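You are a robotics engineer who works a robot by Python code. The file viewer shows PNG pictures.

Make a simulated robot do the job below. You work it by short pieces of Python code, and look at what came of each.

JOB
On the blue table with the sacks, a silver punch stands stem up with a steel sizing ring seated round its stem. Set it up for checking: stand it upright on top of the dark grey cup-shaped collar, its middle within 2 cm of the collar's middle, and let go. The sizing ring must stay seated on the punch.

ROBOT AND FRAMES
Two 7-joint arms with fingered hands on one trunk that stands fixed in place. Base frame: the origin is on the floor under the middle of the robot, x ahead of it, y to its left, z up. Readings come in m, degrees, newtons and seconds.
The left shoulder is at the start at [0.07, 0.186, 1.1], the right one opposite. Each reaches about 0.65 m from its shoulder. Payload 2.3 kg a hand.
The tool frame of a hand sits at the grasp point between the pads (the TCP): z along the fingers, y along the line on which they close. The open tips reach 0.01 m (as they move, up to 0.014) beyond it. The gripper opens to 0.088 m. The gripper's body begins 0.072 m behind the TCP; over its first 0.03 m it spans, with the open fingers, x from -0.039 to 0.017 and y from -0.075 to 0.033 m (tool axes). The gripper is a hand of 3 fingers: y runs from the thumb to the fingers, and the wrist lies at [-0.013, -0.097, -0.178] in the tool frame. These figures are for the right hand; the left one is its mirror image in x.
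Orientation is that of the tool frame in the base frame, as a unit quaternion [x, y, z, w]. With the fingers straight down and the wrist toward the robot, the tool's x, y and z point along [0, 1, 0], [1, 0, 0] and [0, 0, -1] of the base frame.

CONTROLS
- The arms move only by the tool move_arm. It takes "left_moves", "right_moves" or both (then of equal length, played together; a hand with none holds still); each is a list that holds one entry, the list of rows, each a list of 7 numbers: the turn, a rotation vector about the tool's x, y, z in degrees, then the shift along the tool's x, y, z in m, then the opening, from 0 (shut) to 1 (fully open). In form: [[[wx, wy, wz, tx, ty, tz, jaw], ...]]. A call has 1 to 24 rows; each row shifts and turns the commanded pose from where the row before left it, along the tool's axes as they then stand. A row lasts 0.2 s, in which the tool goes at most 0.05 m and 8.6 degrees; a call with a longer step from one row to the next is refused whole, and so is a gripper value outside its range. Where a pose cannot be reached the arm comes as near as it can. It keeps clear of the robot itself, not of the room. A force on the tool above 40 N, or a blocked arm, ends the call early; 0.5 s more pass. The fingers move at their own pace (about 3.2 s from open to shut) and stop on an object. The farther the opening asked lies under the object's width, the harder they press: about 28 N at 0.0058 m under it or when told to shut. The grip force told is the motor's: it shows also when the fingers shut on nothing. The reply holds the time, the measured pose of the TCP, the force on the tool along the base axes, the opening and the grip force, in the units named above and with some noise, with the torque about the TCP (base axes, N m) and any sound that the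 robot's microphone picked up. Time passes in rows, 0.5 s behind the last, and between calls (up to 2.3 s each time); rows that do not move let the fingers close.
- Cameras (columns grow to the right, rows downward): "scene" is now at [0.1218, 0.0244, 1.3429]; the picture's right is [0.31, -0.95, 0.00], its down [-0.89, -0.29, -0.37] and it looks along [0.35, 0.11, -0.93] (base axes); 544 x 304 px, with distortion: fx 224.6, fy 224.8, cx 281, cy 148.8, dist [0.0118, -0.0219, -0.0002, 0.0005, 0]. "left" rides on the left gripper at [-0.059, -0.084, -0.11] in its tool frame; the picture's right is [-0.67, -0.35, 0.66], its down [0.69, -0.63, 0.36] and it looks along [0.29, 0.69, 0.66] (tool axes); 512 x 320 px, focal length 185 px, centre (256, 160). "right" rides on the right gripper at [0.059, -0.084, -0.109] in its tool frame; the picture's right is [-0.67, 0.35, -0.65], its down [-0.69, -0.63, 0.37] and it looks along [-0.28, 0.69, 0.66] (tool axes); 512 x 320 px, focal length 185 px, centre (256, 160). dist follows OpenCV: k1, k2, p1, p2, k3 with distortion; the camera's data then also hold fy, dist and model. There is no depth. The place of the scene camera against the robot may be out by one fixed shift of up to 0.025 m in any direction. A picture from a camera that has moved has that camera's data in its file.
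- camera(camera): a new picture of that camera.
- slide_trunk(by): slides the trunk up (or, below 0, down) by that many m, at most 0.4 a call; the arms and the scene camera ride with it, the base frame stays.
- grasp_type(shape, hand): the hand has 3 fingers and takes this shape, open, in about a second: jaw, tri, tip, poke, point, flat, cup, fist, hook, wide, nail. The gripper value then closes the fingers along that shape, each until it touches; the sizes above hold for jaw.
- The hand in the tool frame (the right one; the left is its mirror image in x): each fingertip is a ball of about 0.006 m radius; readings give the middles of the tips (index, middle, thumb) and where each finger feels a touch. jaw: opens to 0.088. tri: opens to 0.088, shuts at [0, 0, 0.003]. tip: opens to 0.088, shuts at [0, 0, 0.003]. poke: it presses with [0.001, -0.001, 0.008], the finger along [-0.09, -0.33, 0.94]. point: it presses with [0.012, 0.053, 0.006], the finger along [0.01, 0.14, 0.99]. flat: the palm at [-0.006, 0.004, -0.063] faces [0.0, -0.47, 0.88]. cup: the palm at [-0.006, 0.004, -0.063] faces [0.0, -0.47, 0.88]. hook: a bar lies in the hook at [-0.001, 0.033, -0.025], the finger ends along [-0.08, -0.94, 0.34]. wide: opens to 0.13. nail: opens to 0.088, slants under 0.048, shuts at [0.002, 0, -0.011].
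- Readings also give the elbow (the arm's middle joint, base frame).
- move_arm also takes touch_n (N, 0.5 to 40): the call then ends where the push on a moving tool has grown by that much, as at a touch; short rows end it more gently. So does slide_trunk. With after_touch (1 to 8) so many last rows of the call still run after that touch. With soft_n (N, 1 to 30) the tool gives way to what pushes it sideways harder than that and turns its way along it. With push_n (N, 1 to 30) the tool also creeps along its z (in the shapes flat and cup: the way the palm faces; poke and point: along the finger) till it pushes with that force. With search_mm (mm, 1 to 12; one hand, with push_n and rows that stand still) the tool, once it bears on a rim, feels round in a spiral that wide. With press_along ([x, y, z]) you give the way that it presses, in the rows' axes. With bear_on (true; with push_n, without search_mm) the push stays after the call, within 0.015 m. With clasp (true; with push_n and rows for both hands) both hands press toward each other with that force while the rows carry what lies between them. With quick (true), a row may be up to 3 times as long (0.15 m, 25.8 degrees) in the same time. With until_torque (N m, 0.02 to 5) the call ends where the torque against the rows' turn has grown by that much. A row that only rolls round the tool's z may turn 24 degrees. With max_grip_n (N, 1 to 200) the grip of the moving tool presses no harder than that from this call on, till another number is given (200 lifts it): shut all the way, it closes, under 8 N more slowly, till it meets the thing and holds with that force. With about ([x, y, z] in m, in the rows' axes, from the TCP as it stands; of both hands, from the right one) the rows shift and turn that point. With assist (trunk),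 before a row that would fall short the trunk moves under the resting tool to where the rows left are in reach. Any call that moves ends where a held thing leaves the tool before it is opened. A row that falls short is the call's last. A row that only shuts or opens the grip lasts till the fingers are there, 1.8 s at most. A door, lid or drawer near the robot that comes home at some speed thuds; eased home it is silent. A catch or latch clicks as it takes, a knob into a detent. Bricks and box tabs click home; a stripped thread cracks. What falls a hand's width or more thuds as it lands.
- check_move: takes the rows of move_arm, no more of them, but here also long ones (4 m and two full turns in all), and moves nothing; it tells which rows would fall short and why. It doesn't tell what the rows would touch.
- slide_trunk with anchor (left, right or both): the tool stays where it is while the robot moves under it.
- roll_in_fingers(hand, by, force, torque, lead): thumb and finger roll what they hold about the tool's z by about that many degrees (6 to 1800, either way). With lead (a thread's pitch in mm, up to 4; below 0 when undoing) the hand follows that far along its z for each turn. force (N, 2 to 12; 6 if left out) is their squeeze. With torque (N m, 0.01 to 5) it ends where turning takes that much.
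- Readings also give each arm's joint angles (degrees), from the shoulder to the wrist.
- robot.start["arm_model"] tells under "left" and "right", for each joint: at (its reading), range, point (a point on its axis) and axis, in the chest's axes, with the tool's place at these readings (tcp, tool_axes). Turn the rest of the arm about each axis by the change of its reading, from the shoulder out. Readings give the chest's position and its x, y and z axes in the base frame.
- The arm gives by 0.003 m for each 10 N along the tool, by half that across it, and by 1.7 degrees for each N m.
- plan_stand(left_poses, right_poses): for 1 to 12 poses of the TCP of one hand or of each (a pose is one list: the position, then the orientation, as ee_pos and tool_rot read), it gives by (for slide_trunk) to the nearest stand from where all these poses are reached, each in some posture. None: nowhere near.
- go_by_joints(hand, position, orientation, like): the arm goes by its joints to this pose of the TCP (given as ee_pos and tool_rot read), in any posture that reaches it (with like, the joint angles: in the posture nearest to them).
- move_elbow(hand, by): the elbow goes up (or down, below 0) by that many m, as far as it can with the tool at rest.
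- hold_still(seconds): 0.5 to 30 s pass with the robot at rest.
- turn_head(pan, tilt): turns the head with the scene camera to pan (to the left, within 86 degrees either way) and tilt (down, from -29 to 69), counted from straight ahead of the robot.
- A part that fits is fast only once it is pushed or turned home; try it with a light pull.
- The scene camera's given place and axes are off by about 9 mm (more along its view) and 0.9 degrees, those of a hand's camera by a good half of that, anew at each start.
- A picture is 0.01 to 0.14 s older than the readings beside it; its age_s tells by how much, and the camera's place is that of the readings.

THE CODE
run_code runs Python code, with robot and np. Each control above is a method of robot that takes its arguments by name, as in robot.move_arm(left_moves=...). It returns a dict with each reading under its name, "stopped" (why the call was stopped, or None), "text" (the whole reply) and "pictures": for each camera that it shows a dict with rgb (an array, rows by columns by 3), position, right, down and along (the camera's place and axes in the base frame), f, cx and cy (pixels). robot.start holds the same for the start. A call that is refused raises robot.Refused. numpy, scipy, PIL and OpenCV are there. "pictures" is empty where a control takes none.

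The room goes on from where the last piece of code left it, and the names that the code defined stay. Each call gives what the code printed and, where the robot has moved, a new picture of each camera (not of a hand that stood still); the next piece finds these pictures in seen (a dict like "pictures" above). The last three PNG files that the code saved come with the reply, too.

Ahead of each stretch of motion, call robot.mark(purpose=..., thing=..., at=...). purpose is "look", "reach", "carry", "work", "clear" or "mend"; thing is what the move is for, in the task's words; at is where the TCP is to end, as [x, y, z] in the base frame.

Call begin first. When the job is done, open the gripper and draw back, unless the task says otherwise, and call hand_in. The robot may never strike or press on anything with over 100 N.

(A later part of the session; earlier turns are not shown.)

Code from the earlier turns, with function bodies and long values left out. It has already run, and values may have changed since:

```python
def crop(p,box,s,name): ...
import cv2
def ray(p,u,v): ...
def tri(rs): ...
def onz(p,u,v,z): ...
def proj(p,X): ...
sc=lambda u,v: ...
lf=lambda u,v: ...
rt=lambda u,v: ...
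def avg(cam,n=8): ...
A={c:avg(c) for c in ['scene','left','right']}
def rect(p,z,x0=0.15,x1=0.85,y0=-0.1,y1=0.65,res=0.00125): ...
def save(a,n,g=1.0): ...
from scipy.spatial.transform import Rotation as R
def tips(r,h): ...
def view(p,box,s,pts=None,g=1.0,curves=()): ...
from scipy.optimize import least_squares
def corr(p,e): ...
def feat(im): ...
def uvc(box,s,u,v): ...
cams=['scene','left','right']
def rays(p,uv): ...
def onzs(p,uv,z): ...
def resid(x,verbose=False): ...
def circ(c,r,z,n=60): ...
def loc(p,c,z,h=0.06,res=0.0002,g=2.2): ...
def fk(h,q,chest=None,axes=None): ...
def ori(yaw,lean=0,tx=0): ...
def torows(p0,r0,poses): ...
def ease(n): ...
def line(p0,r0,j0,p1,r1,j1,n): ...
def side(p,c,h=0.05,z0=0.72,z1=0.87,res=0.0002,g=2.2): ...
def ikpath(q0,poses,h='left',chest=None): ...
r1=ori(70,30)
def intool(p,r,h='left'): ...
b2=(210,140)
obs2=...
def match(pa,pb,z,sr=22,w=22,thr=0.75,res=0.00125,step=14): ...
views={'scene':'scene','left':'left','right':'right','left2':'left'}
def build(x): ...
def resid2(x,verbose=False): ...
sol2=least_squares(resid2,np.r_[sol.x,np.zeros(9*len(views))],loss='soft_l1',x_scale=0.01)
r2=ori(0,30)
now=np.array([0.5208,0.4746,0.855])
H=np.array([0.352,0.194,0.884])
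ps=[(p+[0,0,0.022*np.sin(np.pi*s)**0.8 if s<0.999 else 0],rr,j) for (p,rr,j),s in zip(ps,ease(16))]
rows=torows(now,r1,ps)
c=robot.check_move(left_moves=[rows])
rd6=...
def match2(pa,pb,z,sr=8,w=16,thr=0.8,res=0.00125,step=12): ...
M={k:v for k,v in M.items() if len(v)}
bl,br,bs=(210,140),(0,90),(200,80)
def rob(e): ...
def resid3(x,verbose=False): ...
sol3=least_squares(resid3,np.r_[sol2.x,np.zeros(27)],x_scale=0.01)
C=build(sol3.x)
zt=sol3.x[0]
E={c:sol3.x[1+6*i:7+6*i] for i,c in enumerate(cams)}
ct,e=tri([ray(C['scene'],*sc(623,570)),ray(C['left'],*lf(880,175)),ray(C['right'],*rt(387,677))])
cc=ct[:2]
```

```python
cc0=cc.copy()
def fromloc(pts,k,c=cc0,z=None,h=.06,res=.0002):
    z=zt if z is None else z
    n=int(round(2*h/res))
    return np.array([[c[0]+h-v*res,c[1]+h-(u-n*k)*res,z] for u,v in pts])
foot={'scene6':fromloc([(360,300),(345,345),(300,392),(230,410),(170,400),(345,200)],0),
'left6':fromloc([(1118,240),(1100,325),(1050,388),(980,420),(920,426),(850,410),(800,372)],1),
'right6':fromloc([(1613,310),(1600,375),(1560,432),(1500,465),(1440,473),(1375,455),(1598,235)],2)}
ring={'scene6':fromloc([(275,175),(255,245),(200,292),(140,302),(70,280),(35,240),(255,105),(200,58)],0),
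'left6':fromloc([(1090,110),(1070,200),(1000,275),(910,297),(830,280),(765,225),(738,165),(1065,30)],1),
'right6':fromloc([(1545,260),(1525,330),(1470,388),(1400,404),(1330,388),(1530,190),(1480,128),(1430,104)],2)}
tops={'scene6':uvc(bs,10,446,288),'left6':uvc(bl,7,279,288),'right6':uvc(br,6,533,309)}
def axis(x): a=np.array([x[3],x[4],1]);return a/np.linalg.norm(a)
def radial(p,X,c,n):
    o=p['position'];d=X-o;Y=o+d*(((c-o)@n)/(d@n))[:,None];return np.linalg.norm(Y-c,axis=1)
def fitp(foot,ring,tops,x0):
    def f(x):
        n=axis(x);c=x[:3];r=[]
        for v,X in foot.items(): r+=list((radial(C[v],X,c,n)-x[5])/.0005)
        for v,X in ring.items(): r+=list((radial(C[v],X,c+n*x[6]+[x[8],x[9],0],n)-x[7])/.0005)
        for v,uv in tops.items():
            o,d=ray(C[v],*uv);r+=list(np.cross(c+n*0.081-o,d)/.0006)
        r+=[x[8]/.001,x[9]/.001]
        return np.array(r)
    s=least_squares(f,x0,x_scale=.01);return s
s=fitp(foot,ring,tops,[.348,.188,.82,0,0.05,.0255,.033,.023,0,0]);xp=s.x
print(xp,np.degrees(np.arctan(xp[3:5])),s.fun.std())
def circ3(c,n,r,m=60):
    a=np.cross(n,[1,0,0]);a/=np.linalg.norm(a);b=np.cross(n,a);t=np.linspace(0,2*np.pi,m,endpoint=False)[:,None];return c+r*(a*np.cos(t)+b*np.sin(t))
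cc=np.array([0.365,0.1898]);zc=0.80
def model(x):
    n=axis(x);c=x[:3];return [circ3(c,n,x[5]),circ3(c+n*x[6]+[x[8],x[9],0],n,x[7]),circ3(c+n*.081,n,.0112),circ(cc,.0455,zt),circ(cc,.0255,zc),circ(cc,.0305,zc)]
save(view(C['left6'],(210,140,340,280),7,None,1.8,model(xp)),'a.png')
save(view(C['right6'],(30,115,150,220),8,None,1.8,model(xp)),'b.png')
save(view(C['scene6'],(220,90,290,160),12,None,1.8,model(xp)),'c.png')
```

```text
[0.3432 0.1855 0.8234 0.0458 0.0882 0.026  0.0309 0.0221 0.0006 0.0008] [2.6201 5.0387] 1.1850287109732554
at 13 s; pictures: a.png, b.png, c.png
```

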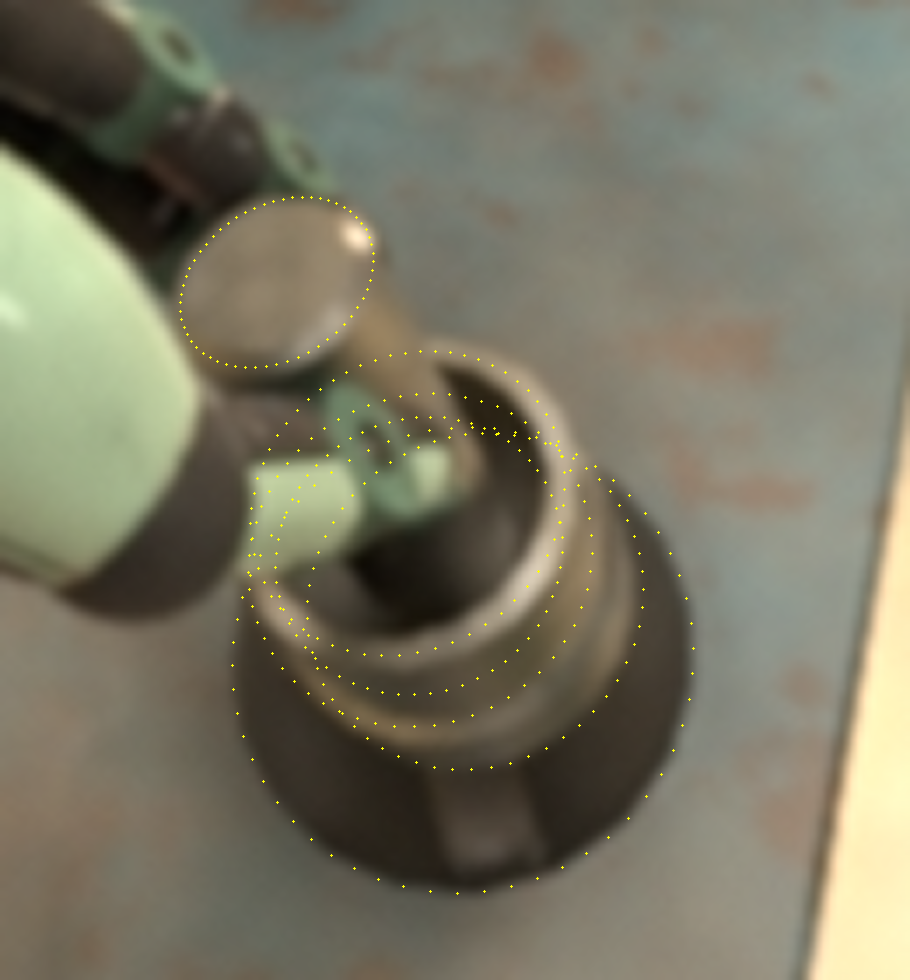

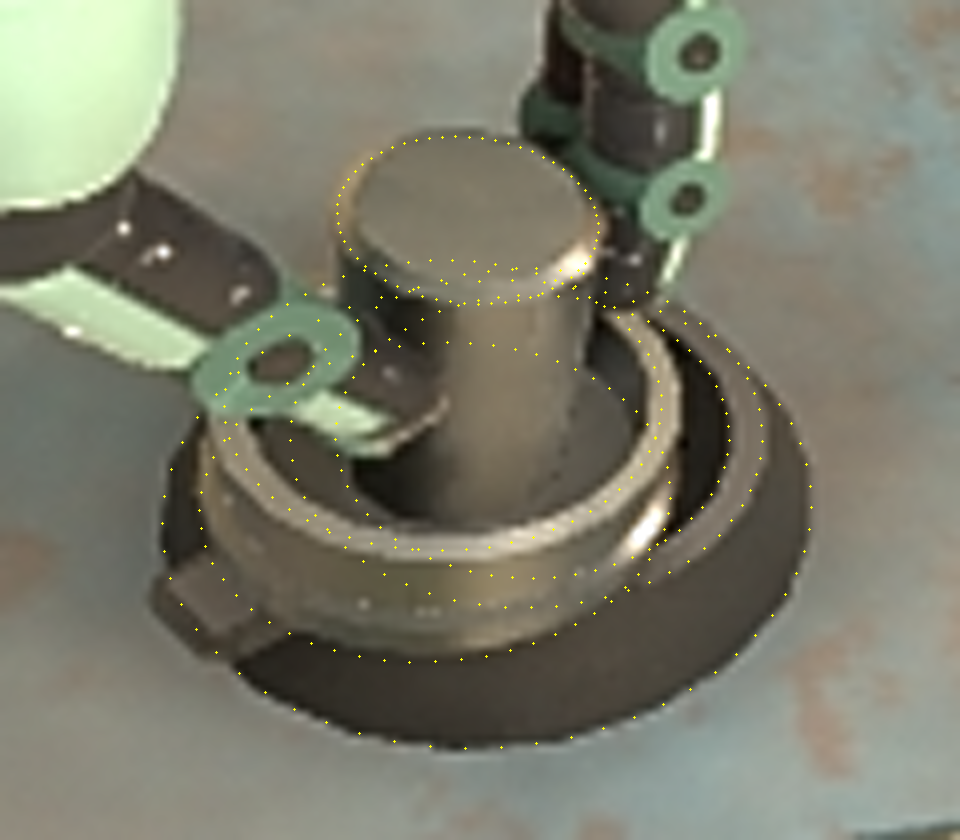

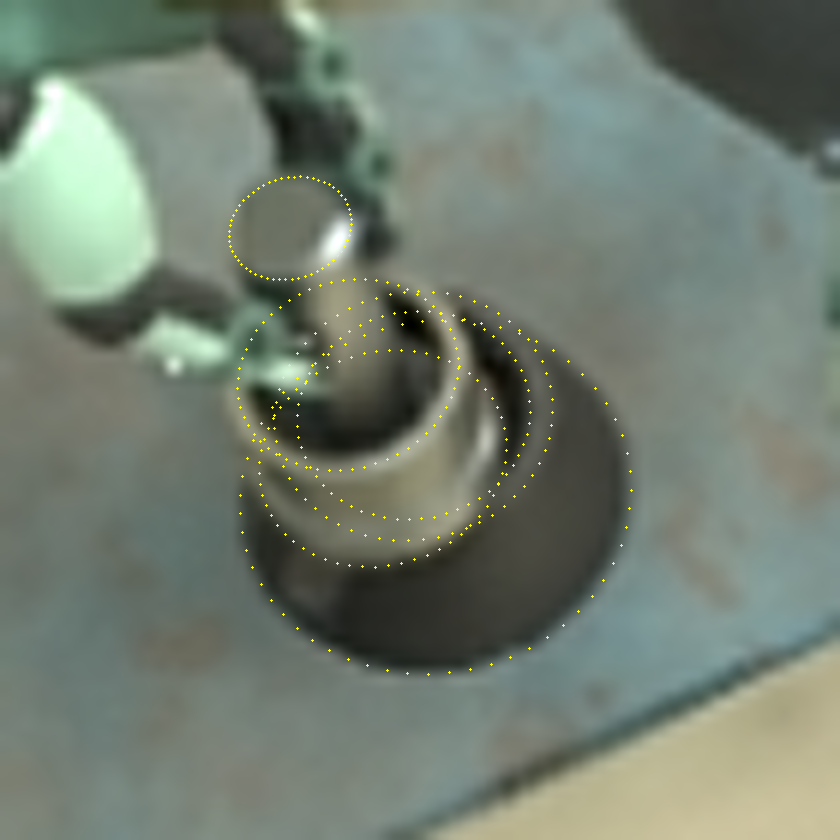

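```python
n=axis(xp);f0=np.array([0.3431,0.1854,0.8220])
v=np.cross(n,[0,0,1]);dR=R.from_rotvec(v/np.linalg.norm(v)*np.arcsin(np.linalg.norm(v)))
now=np.array(rd6['left_ee_pos'])
tgt=np.array([0.3512,0.1923,zc+0.006])
r3=dR*r2;H2=tgt+dR.apply(now-f0);print(H2,H2-now)
rows=torows(now,r2,line(now,r2,.1,H2,r3,.1,5))
c=robot.check_move(left_moves=[rows]);print(c['text'])
if c['text'].startswith('every row'):
    robot.mark(purpose='carry',thing='silver punch with sizing ring',at=[float(v) for v in H2-[0,0,0.006]])
    r=robot.move_arm(left_moves=[rows]);print(r['text']);rd7=r
    def register(cname,tag):
        p=corr(avg(cname,5),E[cname]);X=[];U=[]
        for a in ['scene','right']:
            m=np.array(match2(C[a],p,zt))
            if len(m): X+=list(onzs(C[a],m[:,0],zt));U+=list(m[:,1])
        X=np.array(X);U=np.array(U)
        s=least_squares(lambda e:np.r_[rob((proj(corr(p,e),X)-U).ravel()/.2)*.4,e/np.array([.001]*3+[.002]*3)],np.zeros(6),x_scale=.01)
        C[cname+tag]=corr(p,s.x);print(cname,len(X),s.x)
    for cname in cams: register(cname,'7')
    x7=xp.copy();x7[:3]=tgt+[0,0,.0014];x7[3:5]=0
    def show(tag,x):
        save(view(C['left'+tag],(210,140,340,280),7,None,1.8,model(x)),'a.png')
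        save(view(C['right'+tag],(30,115,150,220),8,None,1.8,model(x)),'b.png')
        save(view(C['scene'+tag],(220,90,290,160),12,None,1.8,model(x)),'c.png')
    show('7',x7)
```

```text
[0.3523 0.192  0.8684] [ 0.0053  0.0014 -0.0157]
every row is in reach
left fingertips at the last pose, as now bent (base frame): [[0.364, 0.186, 0.869], [0.366, 0.199, 0.863], [0.336, 0.19, 0.867]]
time_s: 14.0
left_ee_pos: [0.3521, 0.1917, 0.8684]
left_tool_rot: [0.694, 0.686, -0.14, 0.169]
left_ft_force: [0.3, 0.0, -5.0]
left_ft_torque: [0.0, -0.03, -0.04]
left_opening: 0.0151
left_grip_force: 27.8
left_shape: jaw
left_fingertips: [[-0.0039, 0.0113, 0.0029], [0.0088, 0.0129, 0.0035], [0.0001, -0.0164, 0.0013]]
left_touch: [[-0.0025, 0.0085, 0.0028], [0.0079, 0.0099, 0.0035], [0.001, -0.0118, 0.0025]]
left_joint angles: [122.3, -5.3, -32.2, 135.1, -53.2, 73.0, 52.5]
left_elbow: [0.2712, 0.1756, 1.205]
right_ee_pos: [0.3419, 0.0678, 1.0101]
right_tool_rot: [0.708, 0.707, 0.0, 0.0]
right_ft_force: [0.1, -0.1, 0.7]
right_ft_torque: [-0.01, 0.03, 0.02]
right_opening: 0.088
right_grip_force: 0.1
right_shape: jaw
right_fingertips: [[0.0042, 0.0492, 0.0023], [-0.0092, 0.0493, 0.003], [0.0005, -0.0495, 0.0009]]
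right_joint angles: [137.2, -4.6, 74.3, 104.3, 96.0, 71.7, -73.4]
right_elbow: [0.2289, -0.1459, 1.2627]
left joints allow a turn about the tool's z of: [150.0, -240.0]
trunk travel left (down, up): [-0.658, 0.182]
chest position: [0.0078, 0.0018, 1.0998]
chest axes: [[1.0, 0.0, -0.0054], [0.0, 1.0, -0.0021], [0.0054, 0.0021, 1.0]]
head pan, tilt: [17.9, 68.3]
scene 808 [-0.0005  0.0003 -0.0004  0.0001  0.0004  0.0004]
left 260 [ 0.002   0.0001 -0.0003  0.0007  0.0004  0.0012]
right 813 [ 0.0001 -0.0009 -0.0002  0.0021 -0.     -0.0005]
at 14 s; pictures: scene, left, a.png, b.png, c.png
```

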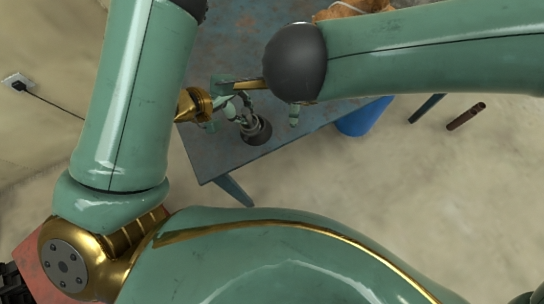

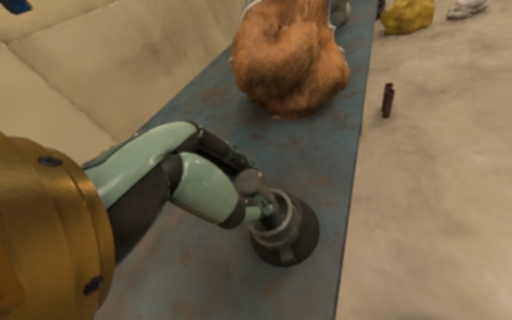

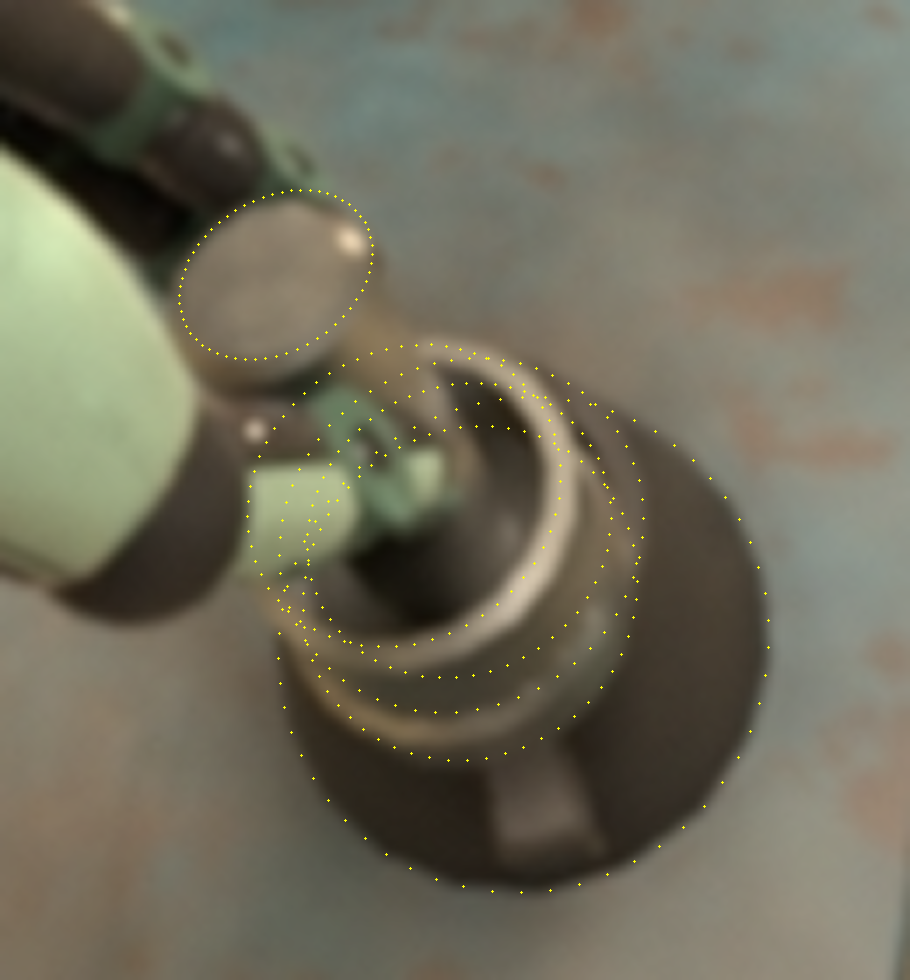

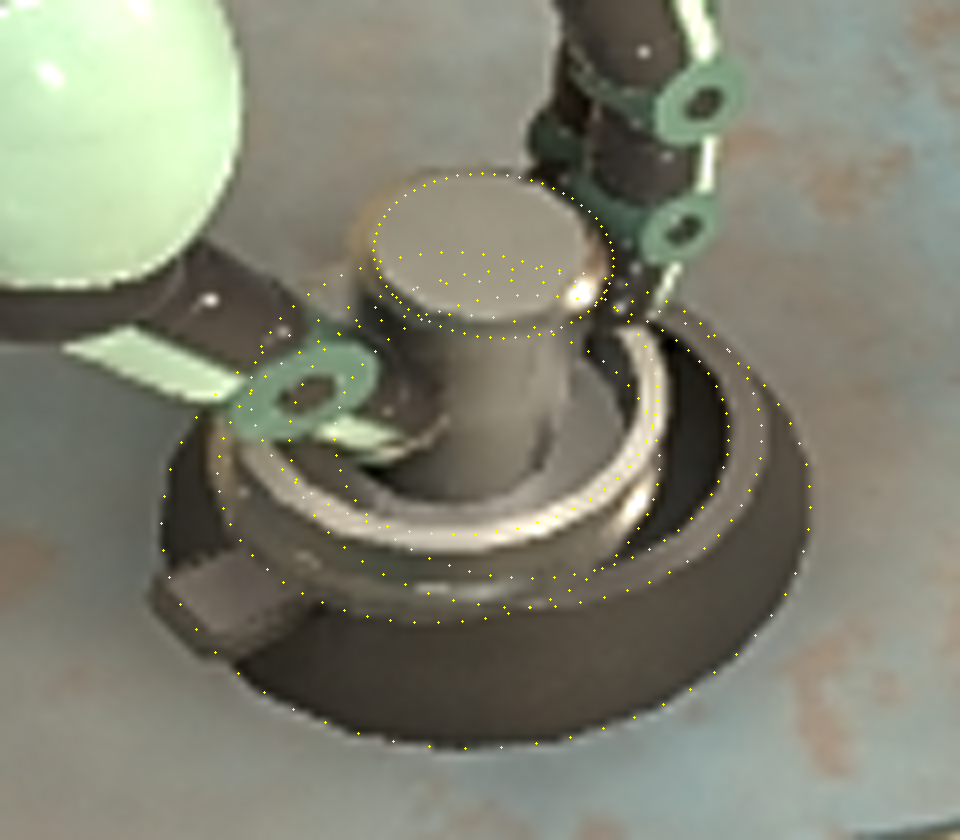

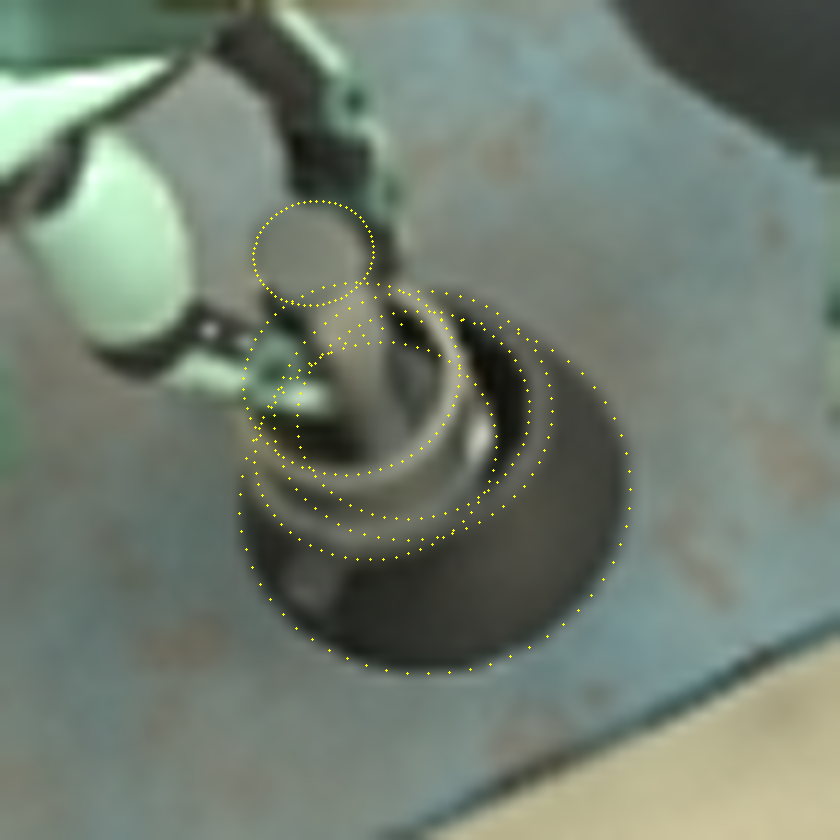

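```python
dz=np.cumsum([.002,.002,.0012,.001,.001,.001,.001,.001,.001,.001])
ps=[(H2+[0.0005,-0.0002,-d],r3,.1) for d in dz]
r=robot.move_arm(left_moves=[torows(H2,r3,ps)],touch_n=3.5);print(r['text']);rd8=r
for cname in cams: register(cname,'8')
x8=x7.copy();x8[2]=x7[2]+r['left_ee_pos'][2]-rd7['left_ee_pos'][2]
show('8',x8)
```

```text
time_s: 15.3
left_ee_pos: [0.3535, 0.1926, 0.8657]
left_tool_rot: [0.694, 0.686, -0.14, 0.169]
left_ft_force: [-0.3, 0.1, -4.5]
left_ft_torque: [-0.02, 0.01, -0.03]
left_opening: 0.0151
left_grip_force: 28.5
left_shape: jaw
left_fingertips: [[-0.0039, 0.0113, 0.0029], [0.0093, 0.0152, 0.002], [0.0001, -0.0164, 0.0013]]
left_touch: [[-0.0035, 0.0084, 0.0015], [0.008, 0.01, 0.0027], [0.0014, -0.0114, 0.0019]]
left_joint angles: [121.8, -5.1, -31.9, 134.6, -52.9, 72.8, 52.5]
left_elbow: [0.2744, 0.1778, 1.2025]
right_ee_pos: [0.3418, 0.068, 1.01]
right_tool_rot: [0.708, 0.707, 0.0, 0.0]
right_ft_force: [-0.9, 0.0, 0.1]
right_ft_torque: [0.0, -0.01, -0.01]
right_opening: 0.088
right_grip_force: 0.1
right_shape: jaw
right_fingertips: [[0.0042, 0.0492, 0.0023], [-0.0092, 0.0493, 0.003], [0.0005, -0.0495, 0.0009]]
right_joint angles: [137.2, -4.6, 74.2, 104.2, 96.0, 71.7, -73.5]
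right_elbow: [0.2271, -0.1449, 1.2625]
left joints allow a turn about the tool's z of: [150.0, -240.0]
trunk travel left (down, up): [-0.658, 0.182]
chest position: [0.0075, 0.0017, 1.0998]
chest axes: [[1.0, 0.0, -0.0052], [0.0, 1.0, -0.0021], [0.0052, 0.0021, 1.0]]
head pan, tilt: [17.9, 68.3]
stopped in row 4 (left hand): the force on the tool changed by as much as was asked; the commanded pose now lies on the row's line, as far along as the tool got
scene 816 [-0.0005  0.     -0.0002 -0.      0.0005  0.0001]
left 256 [ 0.0016  0.0007 -0.0012 -0.0003  0.0005 -0.0014]
right 821 [ 0.0001 -0.0009 -0.0003  0.002  -0.     -0.0003]
at 15 s; pictures: scene, a.png, b.png, c.png
```

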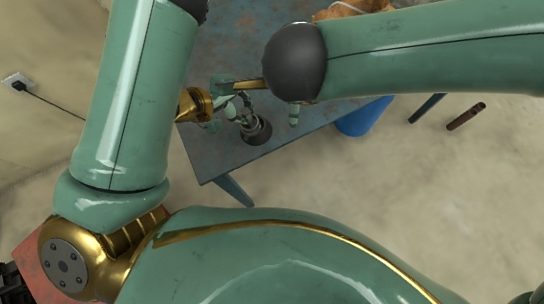

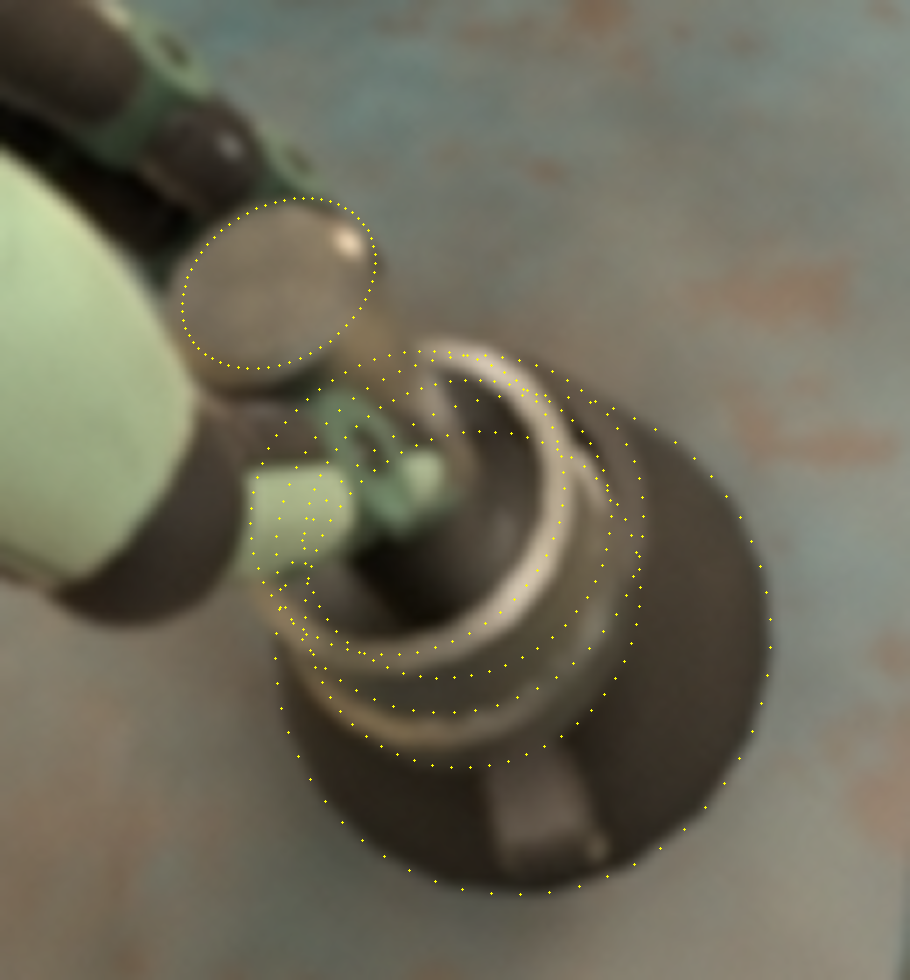

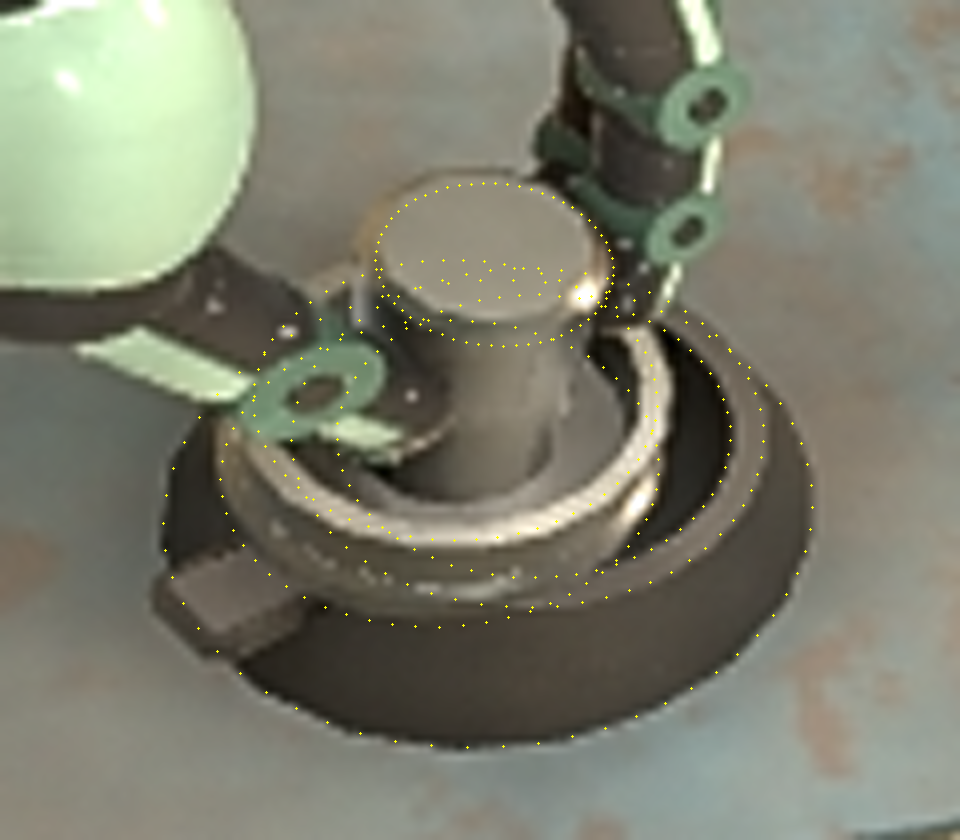

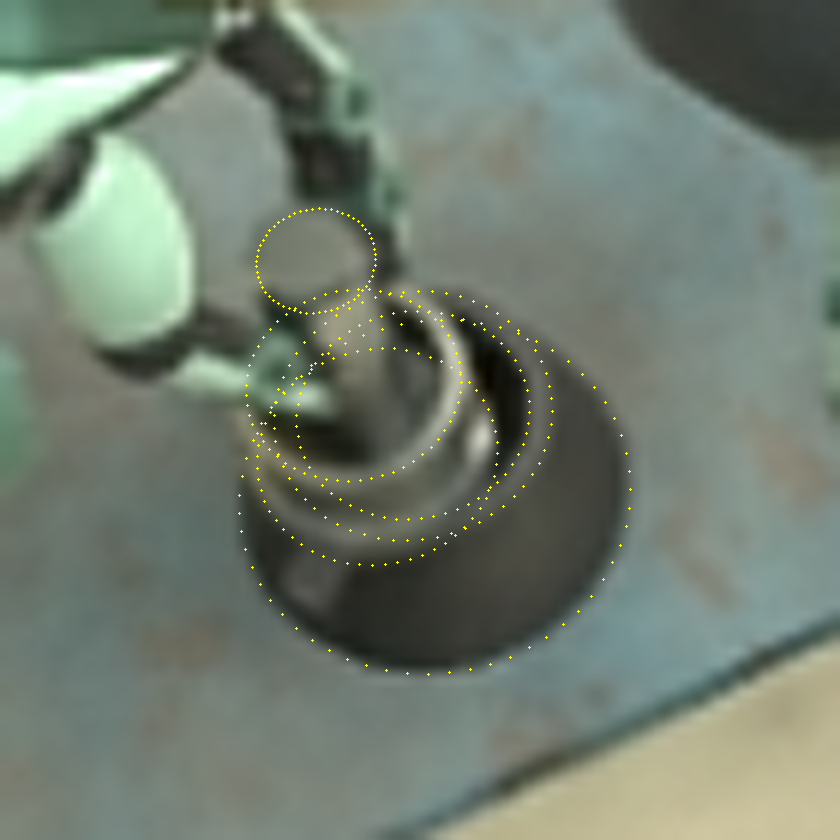

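```python
ps=[(H2+[0,0,-d],r3,.1) for d in [.001,.002,.002,.002,.002]]
rows=torows(H2,r3,ps)
for k in (2,3,4): rows[k]=[0,0,0,0,0,0,.1]
r=robot.move_arm(left_moves=[rows]);print(r['text']);rd9=r
for cname in cams: register(cname,'9')
x9=x7.copy();x9[2]=x7[2]+r['left_ee_pos'][2]-rd7['left_ee_pos'][2]
show('9',x9)
```

```text
time_s: 16.3
left_ee_pos: [0.3531, 0.1922, 0.8652]
left_tool_rot: [0.694, 0.686, -0.139, 0.17]
left_ft_force: [1.2, -0.8, -0.2]
left_mean force: [1.28, -0.48, -0.75]
left_ft_torque: [-0.01, -0.03, 0.01]
left_opening: 0.0152
left_grip_force: 27.7
left_shape: jaw
left_fingertips: [[-0.0039, 0.0113, 0.0029], [0.0093, 0.0152, 0.002], [-0.0005, -0.015, 0.0021]]
left_touch: [[-0.003, 0.009, 0.0023], [0.0074, 0.0107, 0.0026], [0.0012, -0.0119, 0.0015]]
left_joint angles: [121.6, -4.9, -31.9, 134.5, -52.8, 73.0, 52.2]
left_elbow: [0.2779, 0.1798, 1.2036]
right_ee_pos: [0.3418, 0.0676, 1.0101]
right_tool_rot: [0.708, 0.707, 0.0, 0.0]
right_ft_force: [-0.1, -0.1, 0.4]
right_mean force: [-0.33, -0.09, 0.05]
right_ft_torque: [0.0, 0.0, 0.02]
right_opening: 0.088
right_grip_force: 0.0
right_shape: jaw
right_fingertips: [[0.0042, 0.0492, 0.0023], [-0.0092, 0.0493, 0.003], [0.0005, -0.0495, 0.0009]]
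right_joint angles: [137.1, -4.7, 74.2, 104.1, 96.0, 71.7, -73.5]
right_elbow: [0.2271, -0.1449, 1.2625]
left joints allow a turn about the tool's z of: [150.0, -240.0]
trunk travel left (down, up): [-0.658, 0.182]
chest position: [0.006, 0.0019, 1.1015]
chest axes: [[1.0, -0.0001, -0.0049], [0.0001, 1.0, -0.0014], [0.0049, 0.0014, 1.0]]
head pan, tilt: [17.9, 68.3]
scene 823 [-0.0007  0.0004  0.0002  0.0004  0.0006  0.0007]
left 262 [ 0.0016 -0.     -0.002   0.001  -0.0009  0.    ]
right 821 [ 0.0001 -0.0009 -0.0003  0.0021  0.     -0.0005]
at 16 s; pictures: scene, a.png, b.png, c.png
```

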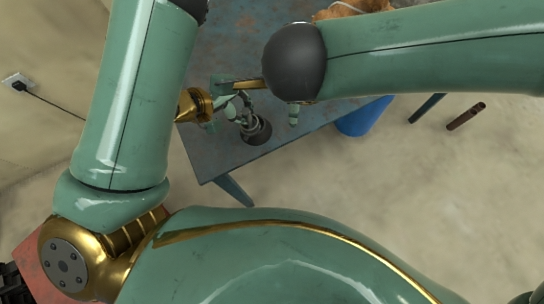

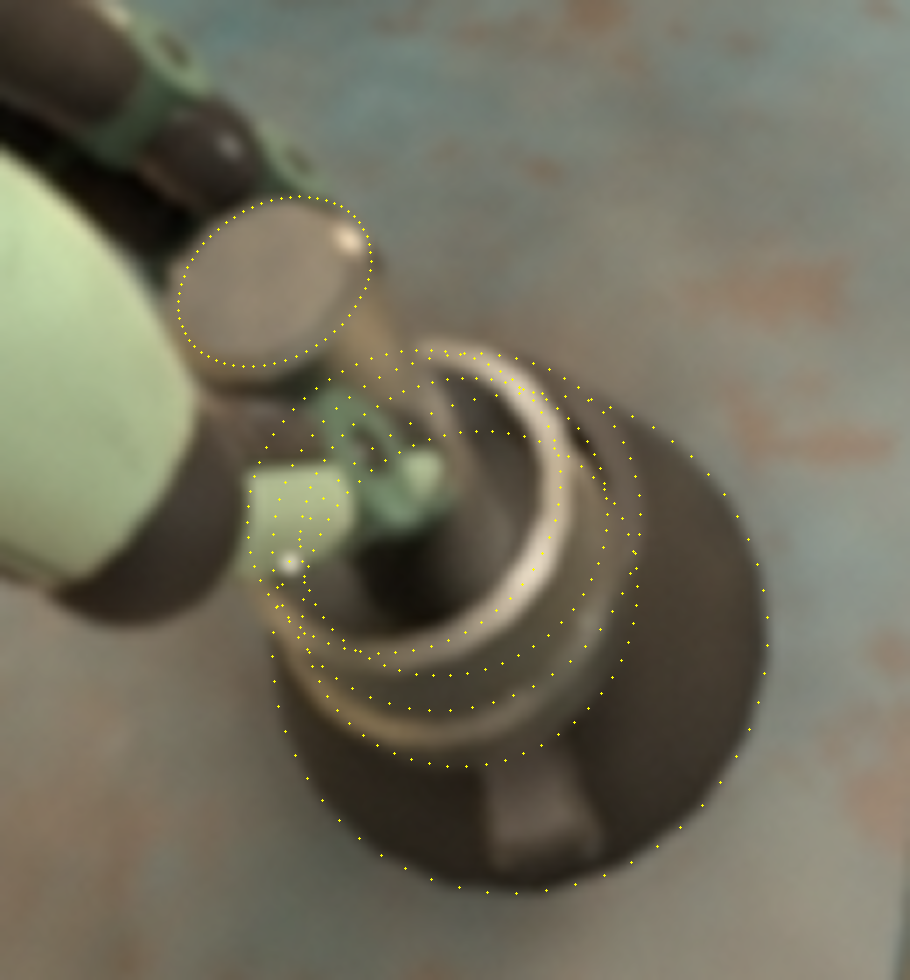

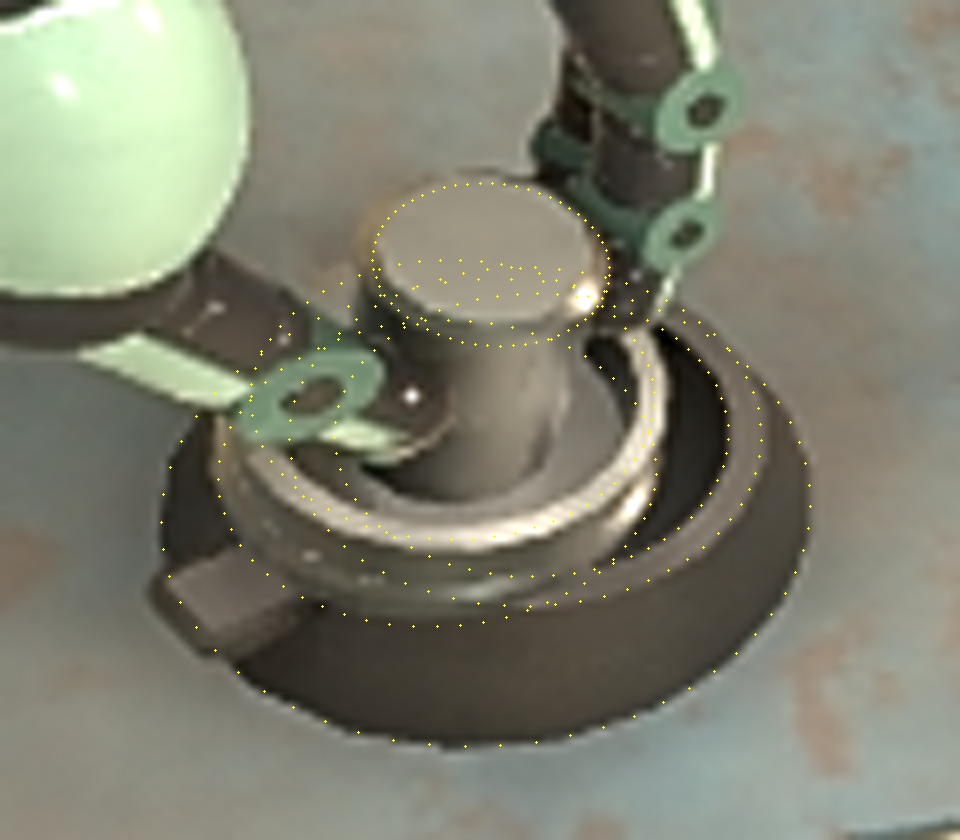

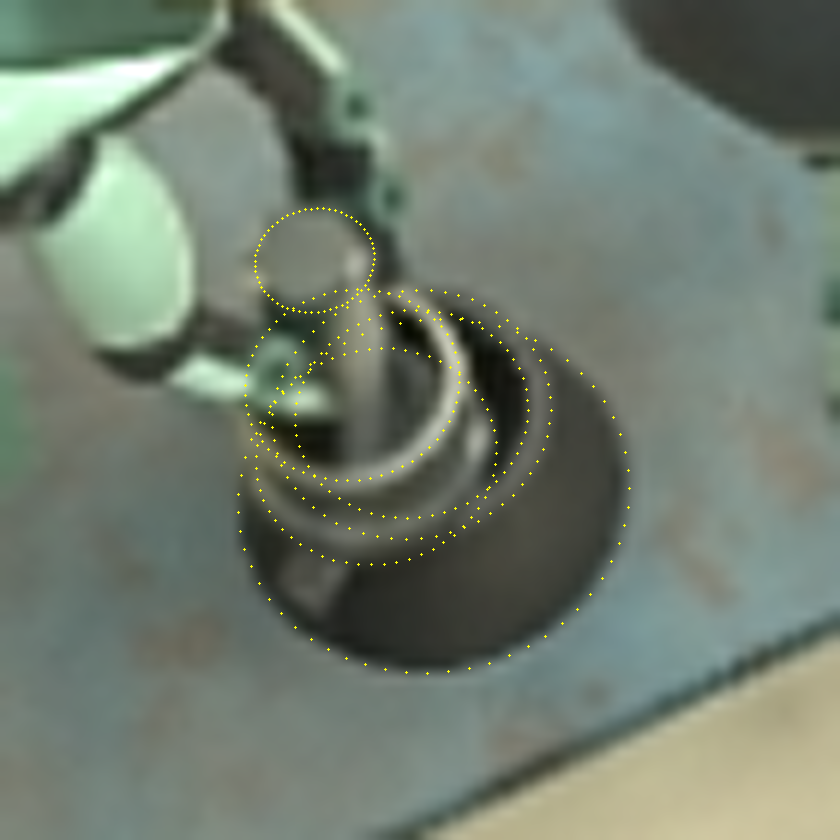

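```python
now=np.array(rd9['left_ee_pos'])
END=np.array([0.335,0.30,0.99])
robot.mark(purpose='clear',thing='silver punch',at=[float(v) for v in END])
r=robot.move_arm(left_moves=[[[0,0,0,0,0,0,j] for j in (.18,.23,.29)]]);print(r['text']);rd10=r
for cname in cams: register(cname,'10')
show('10',x9)
```

```text
time_s: 18.0
left_ee_pos: [0.353, 0.1925, 0.8653]
left_tool_rot: [0.693, 0.687, -0.139, 0.169]
left_ft_force: [-0.4, 0.4, -0.1]
left_mean force: [0.36, -0.21, -0.61]
left_ft_torque: [0.02, 0.0, 0.0]
left_opening: 0.0267
left_grip_force: 0.1
left_shape: jaw
left_fingertips: [[-0.0038, 0.0172, 0.0029], [0.0089, 0.0181, 0.0031], [-0.0007, -0.0212, 0.0019]]
left_joint angles: [121.6, -5.0, -31.8, 134.4, -52.8, 72.8, 52.4]
left_elbow: [0.2744, 0.1739, 1.2031]
right_ee_pos: [0.3416, 0.0678, 1.0102]
right_tool_rot: [0.708, 0.707, 0.0, 0.0]
right_ft_force: [-1.1, 1.0, 0.7]
right_mean force: [0.17, 0.23, 0.18]
right_ft_torque: [0.03, 0.01, 0.01]
right_opening: 0.088
right_grip_force: 0.1
right_shape: jaw
right_fingertips: [[0.0042, 0.0492, 0.0023], [-0.0092, 0.0493, 0.003], [0.0005, -0.0495, 0.0009]]
right_joint angles: [137.1, -4.7, 74.2, 104.0, 96.0, 71.7, -73.6]
right_elbow: [0.2295, -0.1462, 1.2634]
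left joints allow a turn about the tool's z of: [150.0, -240.0]
trunk travel left (down, up): [-0.658, 0.182]
chest position: [0.0045, 0.0018, 1.1005]
chest axes: [[1.0, 0.0, -0.0043], [0.0, 1.0, -0.0017], [0.0043, 0.0017, 1.0]]
head pan, tilt: [17.9, 68.3]
scene 829 [-0.0005 -0.0002 -0.0002 -0.0003  0.0005  0.0001]
left 258 [ 0.0014 -0.0001 -0.0019  0.0006 -0.0003  0.0003]
right 802 [ 0.     -0.001  -0.0002  0.0023  0.     -0.0005]
at 18 s; pictures: scene, left, a.png, b.png, c.png
```

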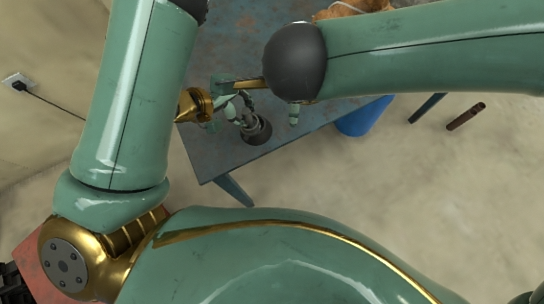

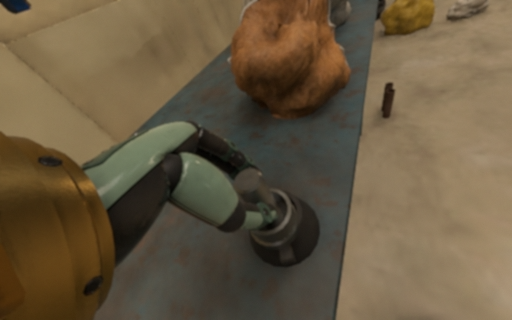

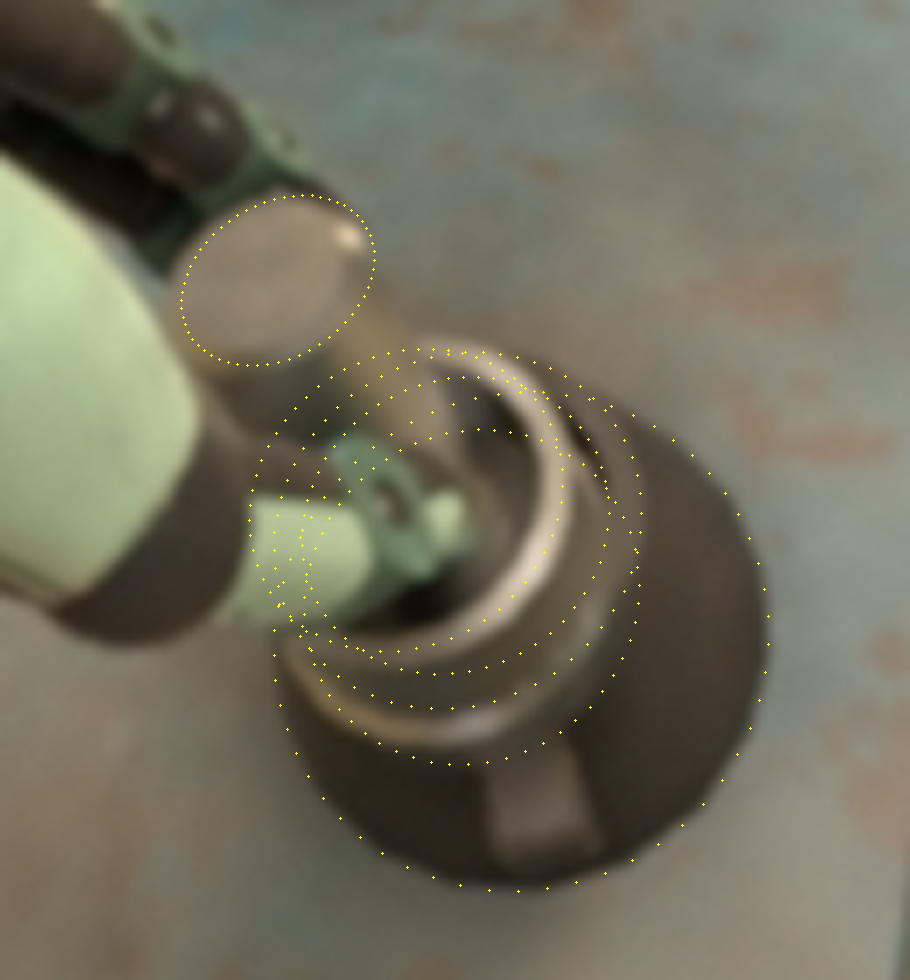

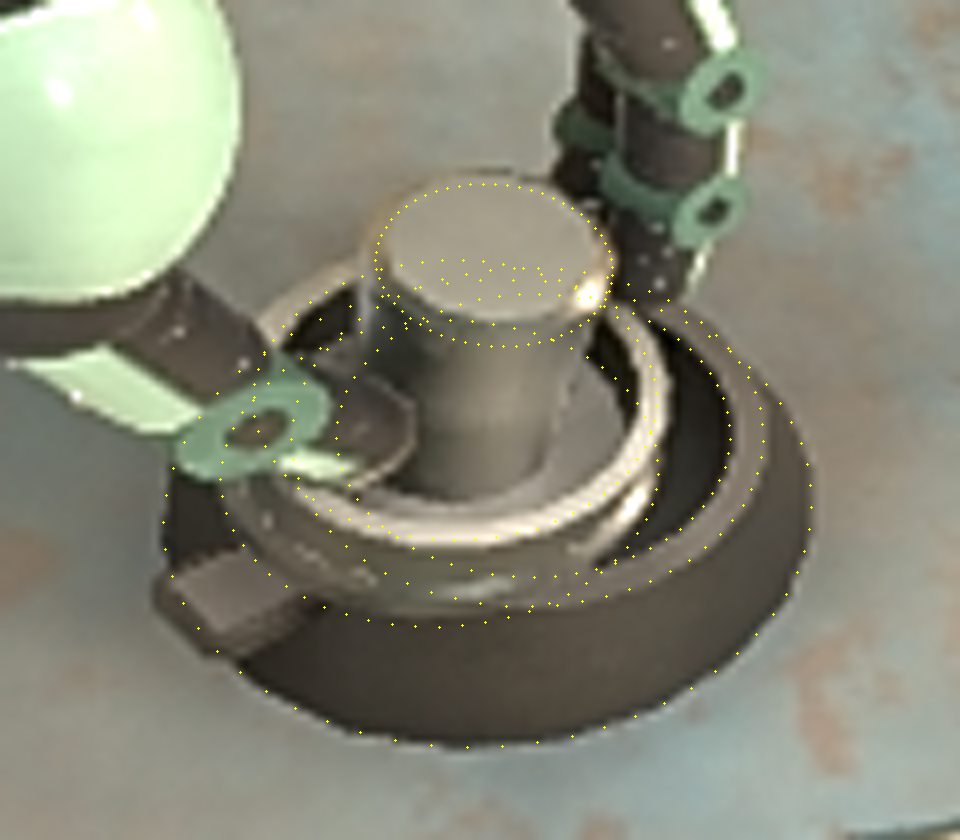

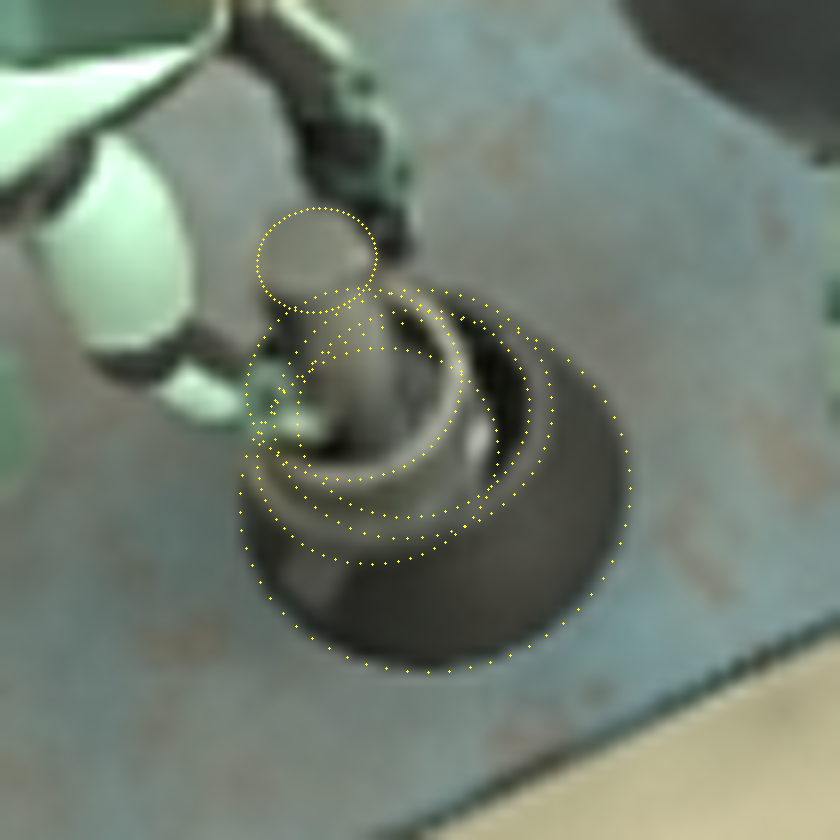

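```python
now=np.array(rd10['left_ee_pos']);END=np.array([0.345,0.31,0.985])
ctrl=now+np.array([0.0,0.035,0.06])
ss=[0,0.02,0.06,0.13,0.23,0.36,0.51,0.66,0.8,0.91,0.97,1.0]
js=np.minimum(1,0.42+0.065*np.arange(len(ss)))
ps=[((1-s)**2*now+2*s*(1-s)*ctrl+s*s*END,r3,float(j)) for s,j in zip(ss,js)]
rows=torows(now,r3,ps);rows[0]=[0,0,0,0,0,0,0.42]
c=robot.check_move(left_moves=[rows]);print(c['text'])
if c['text'].startswith('every row'):
    robot.mark(purpose='clear',thing='silver punch',at=[float(v) for v in END])
    r=robot.move_arm(left_moves=[rows]);print(r['text'])
    for cname in cams: register(cname,'11')
    vs=[c+'11' for c in cams]
    save(np.hstack([loc(C[v],cc,0.8835,g=1.9) for v in vs]),'a.png')
    save(np.hstack([loc(C[v],cc,0.802,g=1.9) for v in vs]),'b.png')
    save(np.hstack([loc(C[v],cc,zt,g=1.9) for v in vs]),'c.png')
```

```text
every row is in reach
left fingertips at the last pose, as now bent (base frame): [[0.362, 0.304, 0.983], [0.363, 0.316, 0.978], [0.324, 0.308, 0.981]]
time_s: 21.0
left_ee_pos: [0.3452, 0.3109, 0.9829]
left_tool_rot: [0.692, 0.687, -0.14, 0.17]
left_ft_force: [0.0, 0.3, 0.0]
left_ft_torque: [0.0, -0.01, -0.01]
left_opening: 0.0879
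left_grip_force: 0.1
left_shape: jaw
left_fingertips: [[-0.0062, 0.0488, 0.0022], [0.009, 0.0504, 0.0042], [0.0, -0.0499, 0.0007]]
left_joint angles: [140.3, 5.4, -61.6, 117.1, -94.2, 77.8, 77.3]
left_elbow: [0.2219, 0.2276, 1.2652]
right_ee_pos: [0.3416, 0.0679, 1.0103]
right_tool_rot: [0.708, 0.707, 0.0, 0.0]
right_ft_force: [-0.7, 0.2, -0.3]
right_ft_torque: [0.02, 0.0, -0.01]
right_opening: 0.088
right_grip_force: 0.1
right_shape: jaw
right_fingertips: [[0.0042, 0.0492, 0.0023], [-0.0092, 0.0493, 0.003], [0.0005, -0.0495, 0.0009]]
right_joint angles: [137.1, -4.4, 74.1, 104.2, 95.9, 71.6, -73.6]
right_elbow: [0.2308, -0.147, 1.2626]
left joints allow a turn about the tool's z of: [120.0, -40.0]
trunk travel left (down, up): [-0.658, 0.182]
chest position: [0.004, 0.0021, 1.0991]
chest axes: [[1.0, 0.0, -0.004], [0.0, 1.0, -0.0026], [0.004, 0.0026, 1.0]]
head pan, tilt: [17.9, 68.3]
scene 1135 [-0.0003  0.0004  0.0002  0.0005  0.0004 -0.0002]
left 551 [0.0007 0.0004 0.0001 0.0023 0.0014 0.0004]
right 921 [ 0.0001 -0.0009 -0.0001  0.0021 -0.0002 -0.0004]
at 21 s; pictures: scene, left, a.png, b.png, c.png
```

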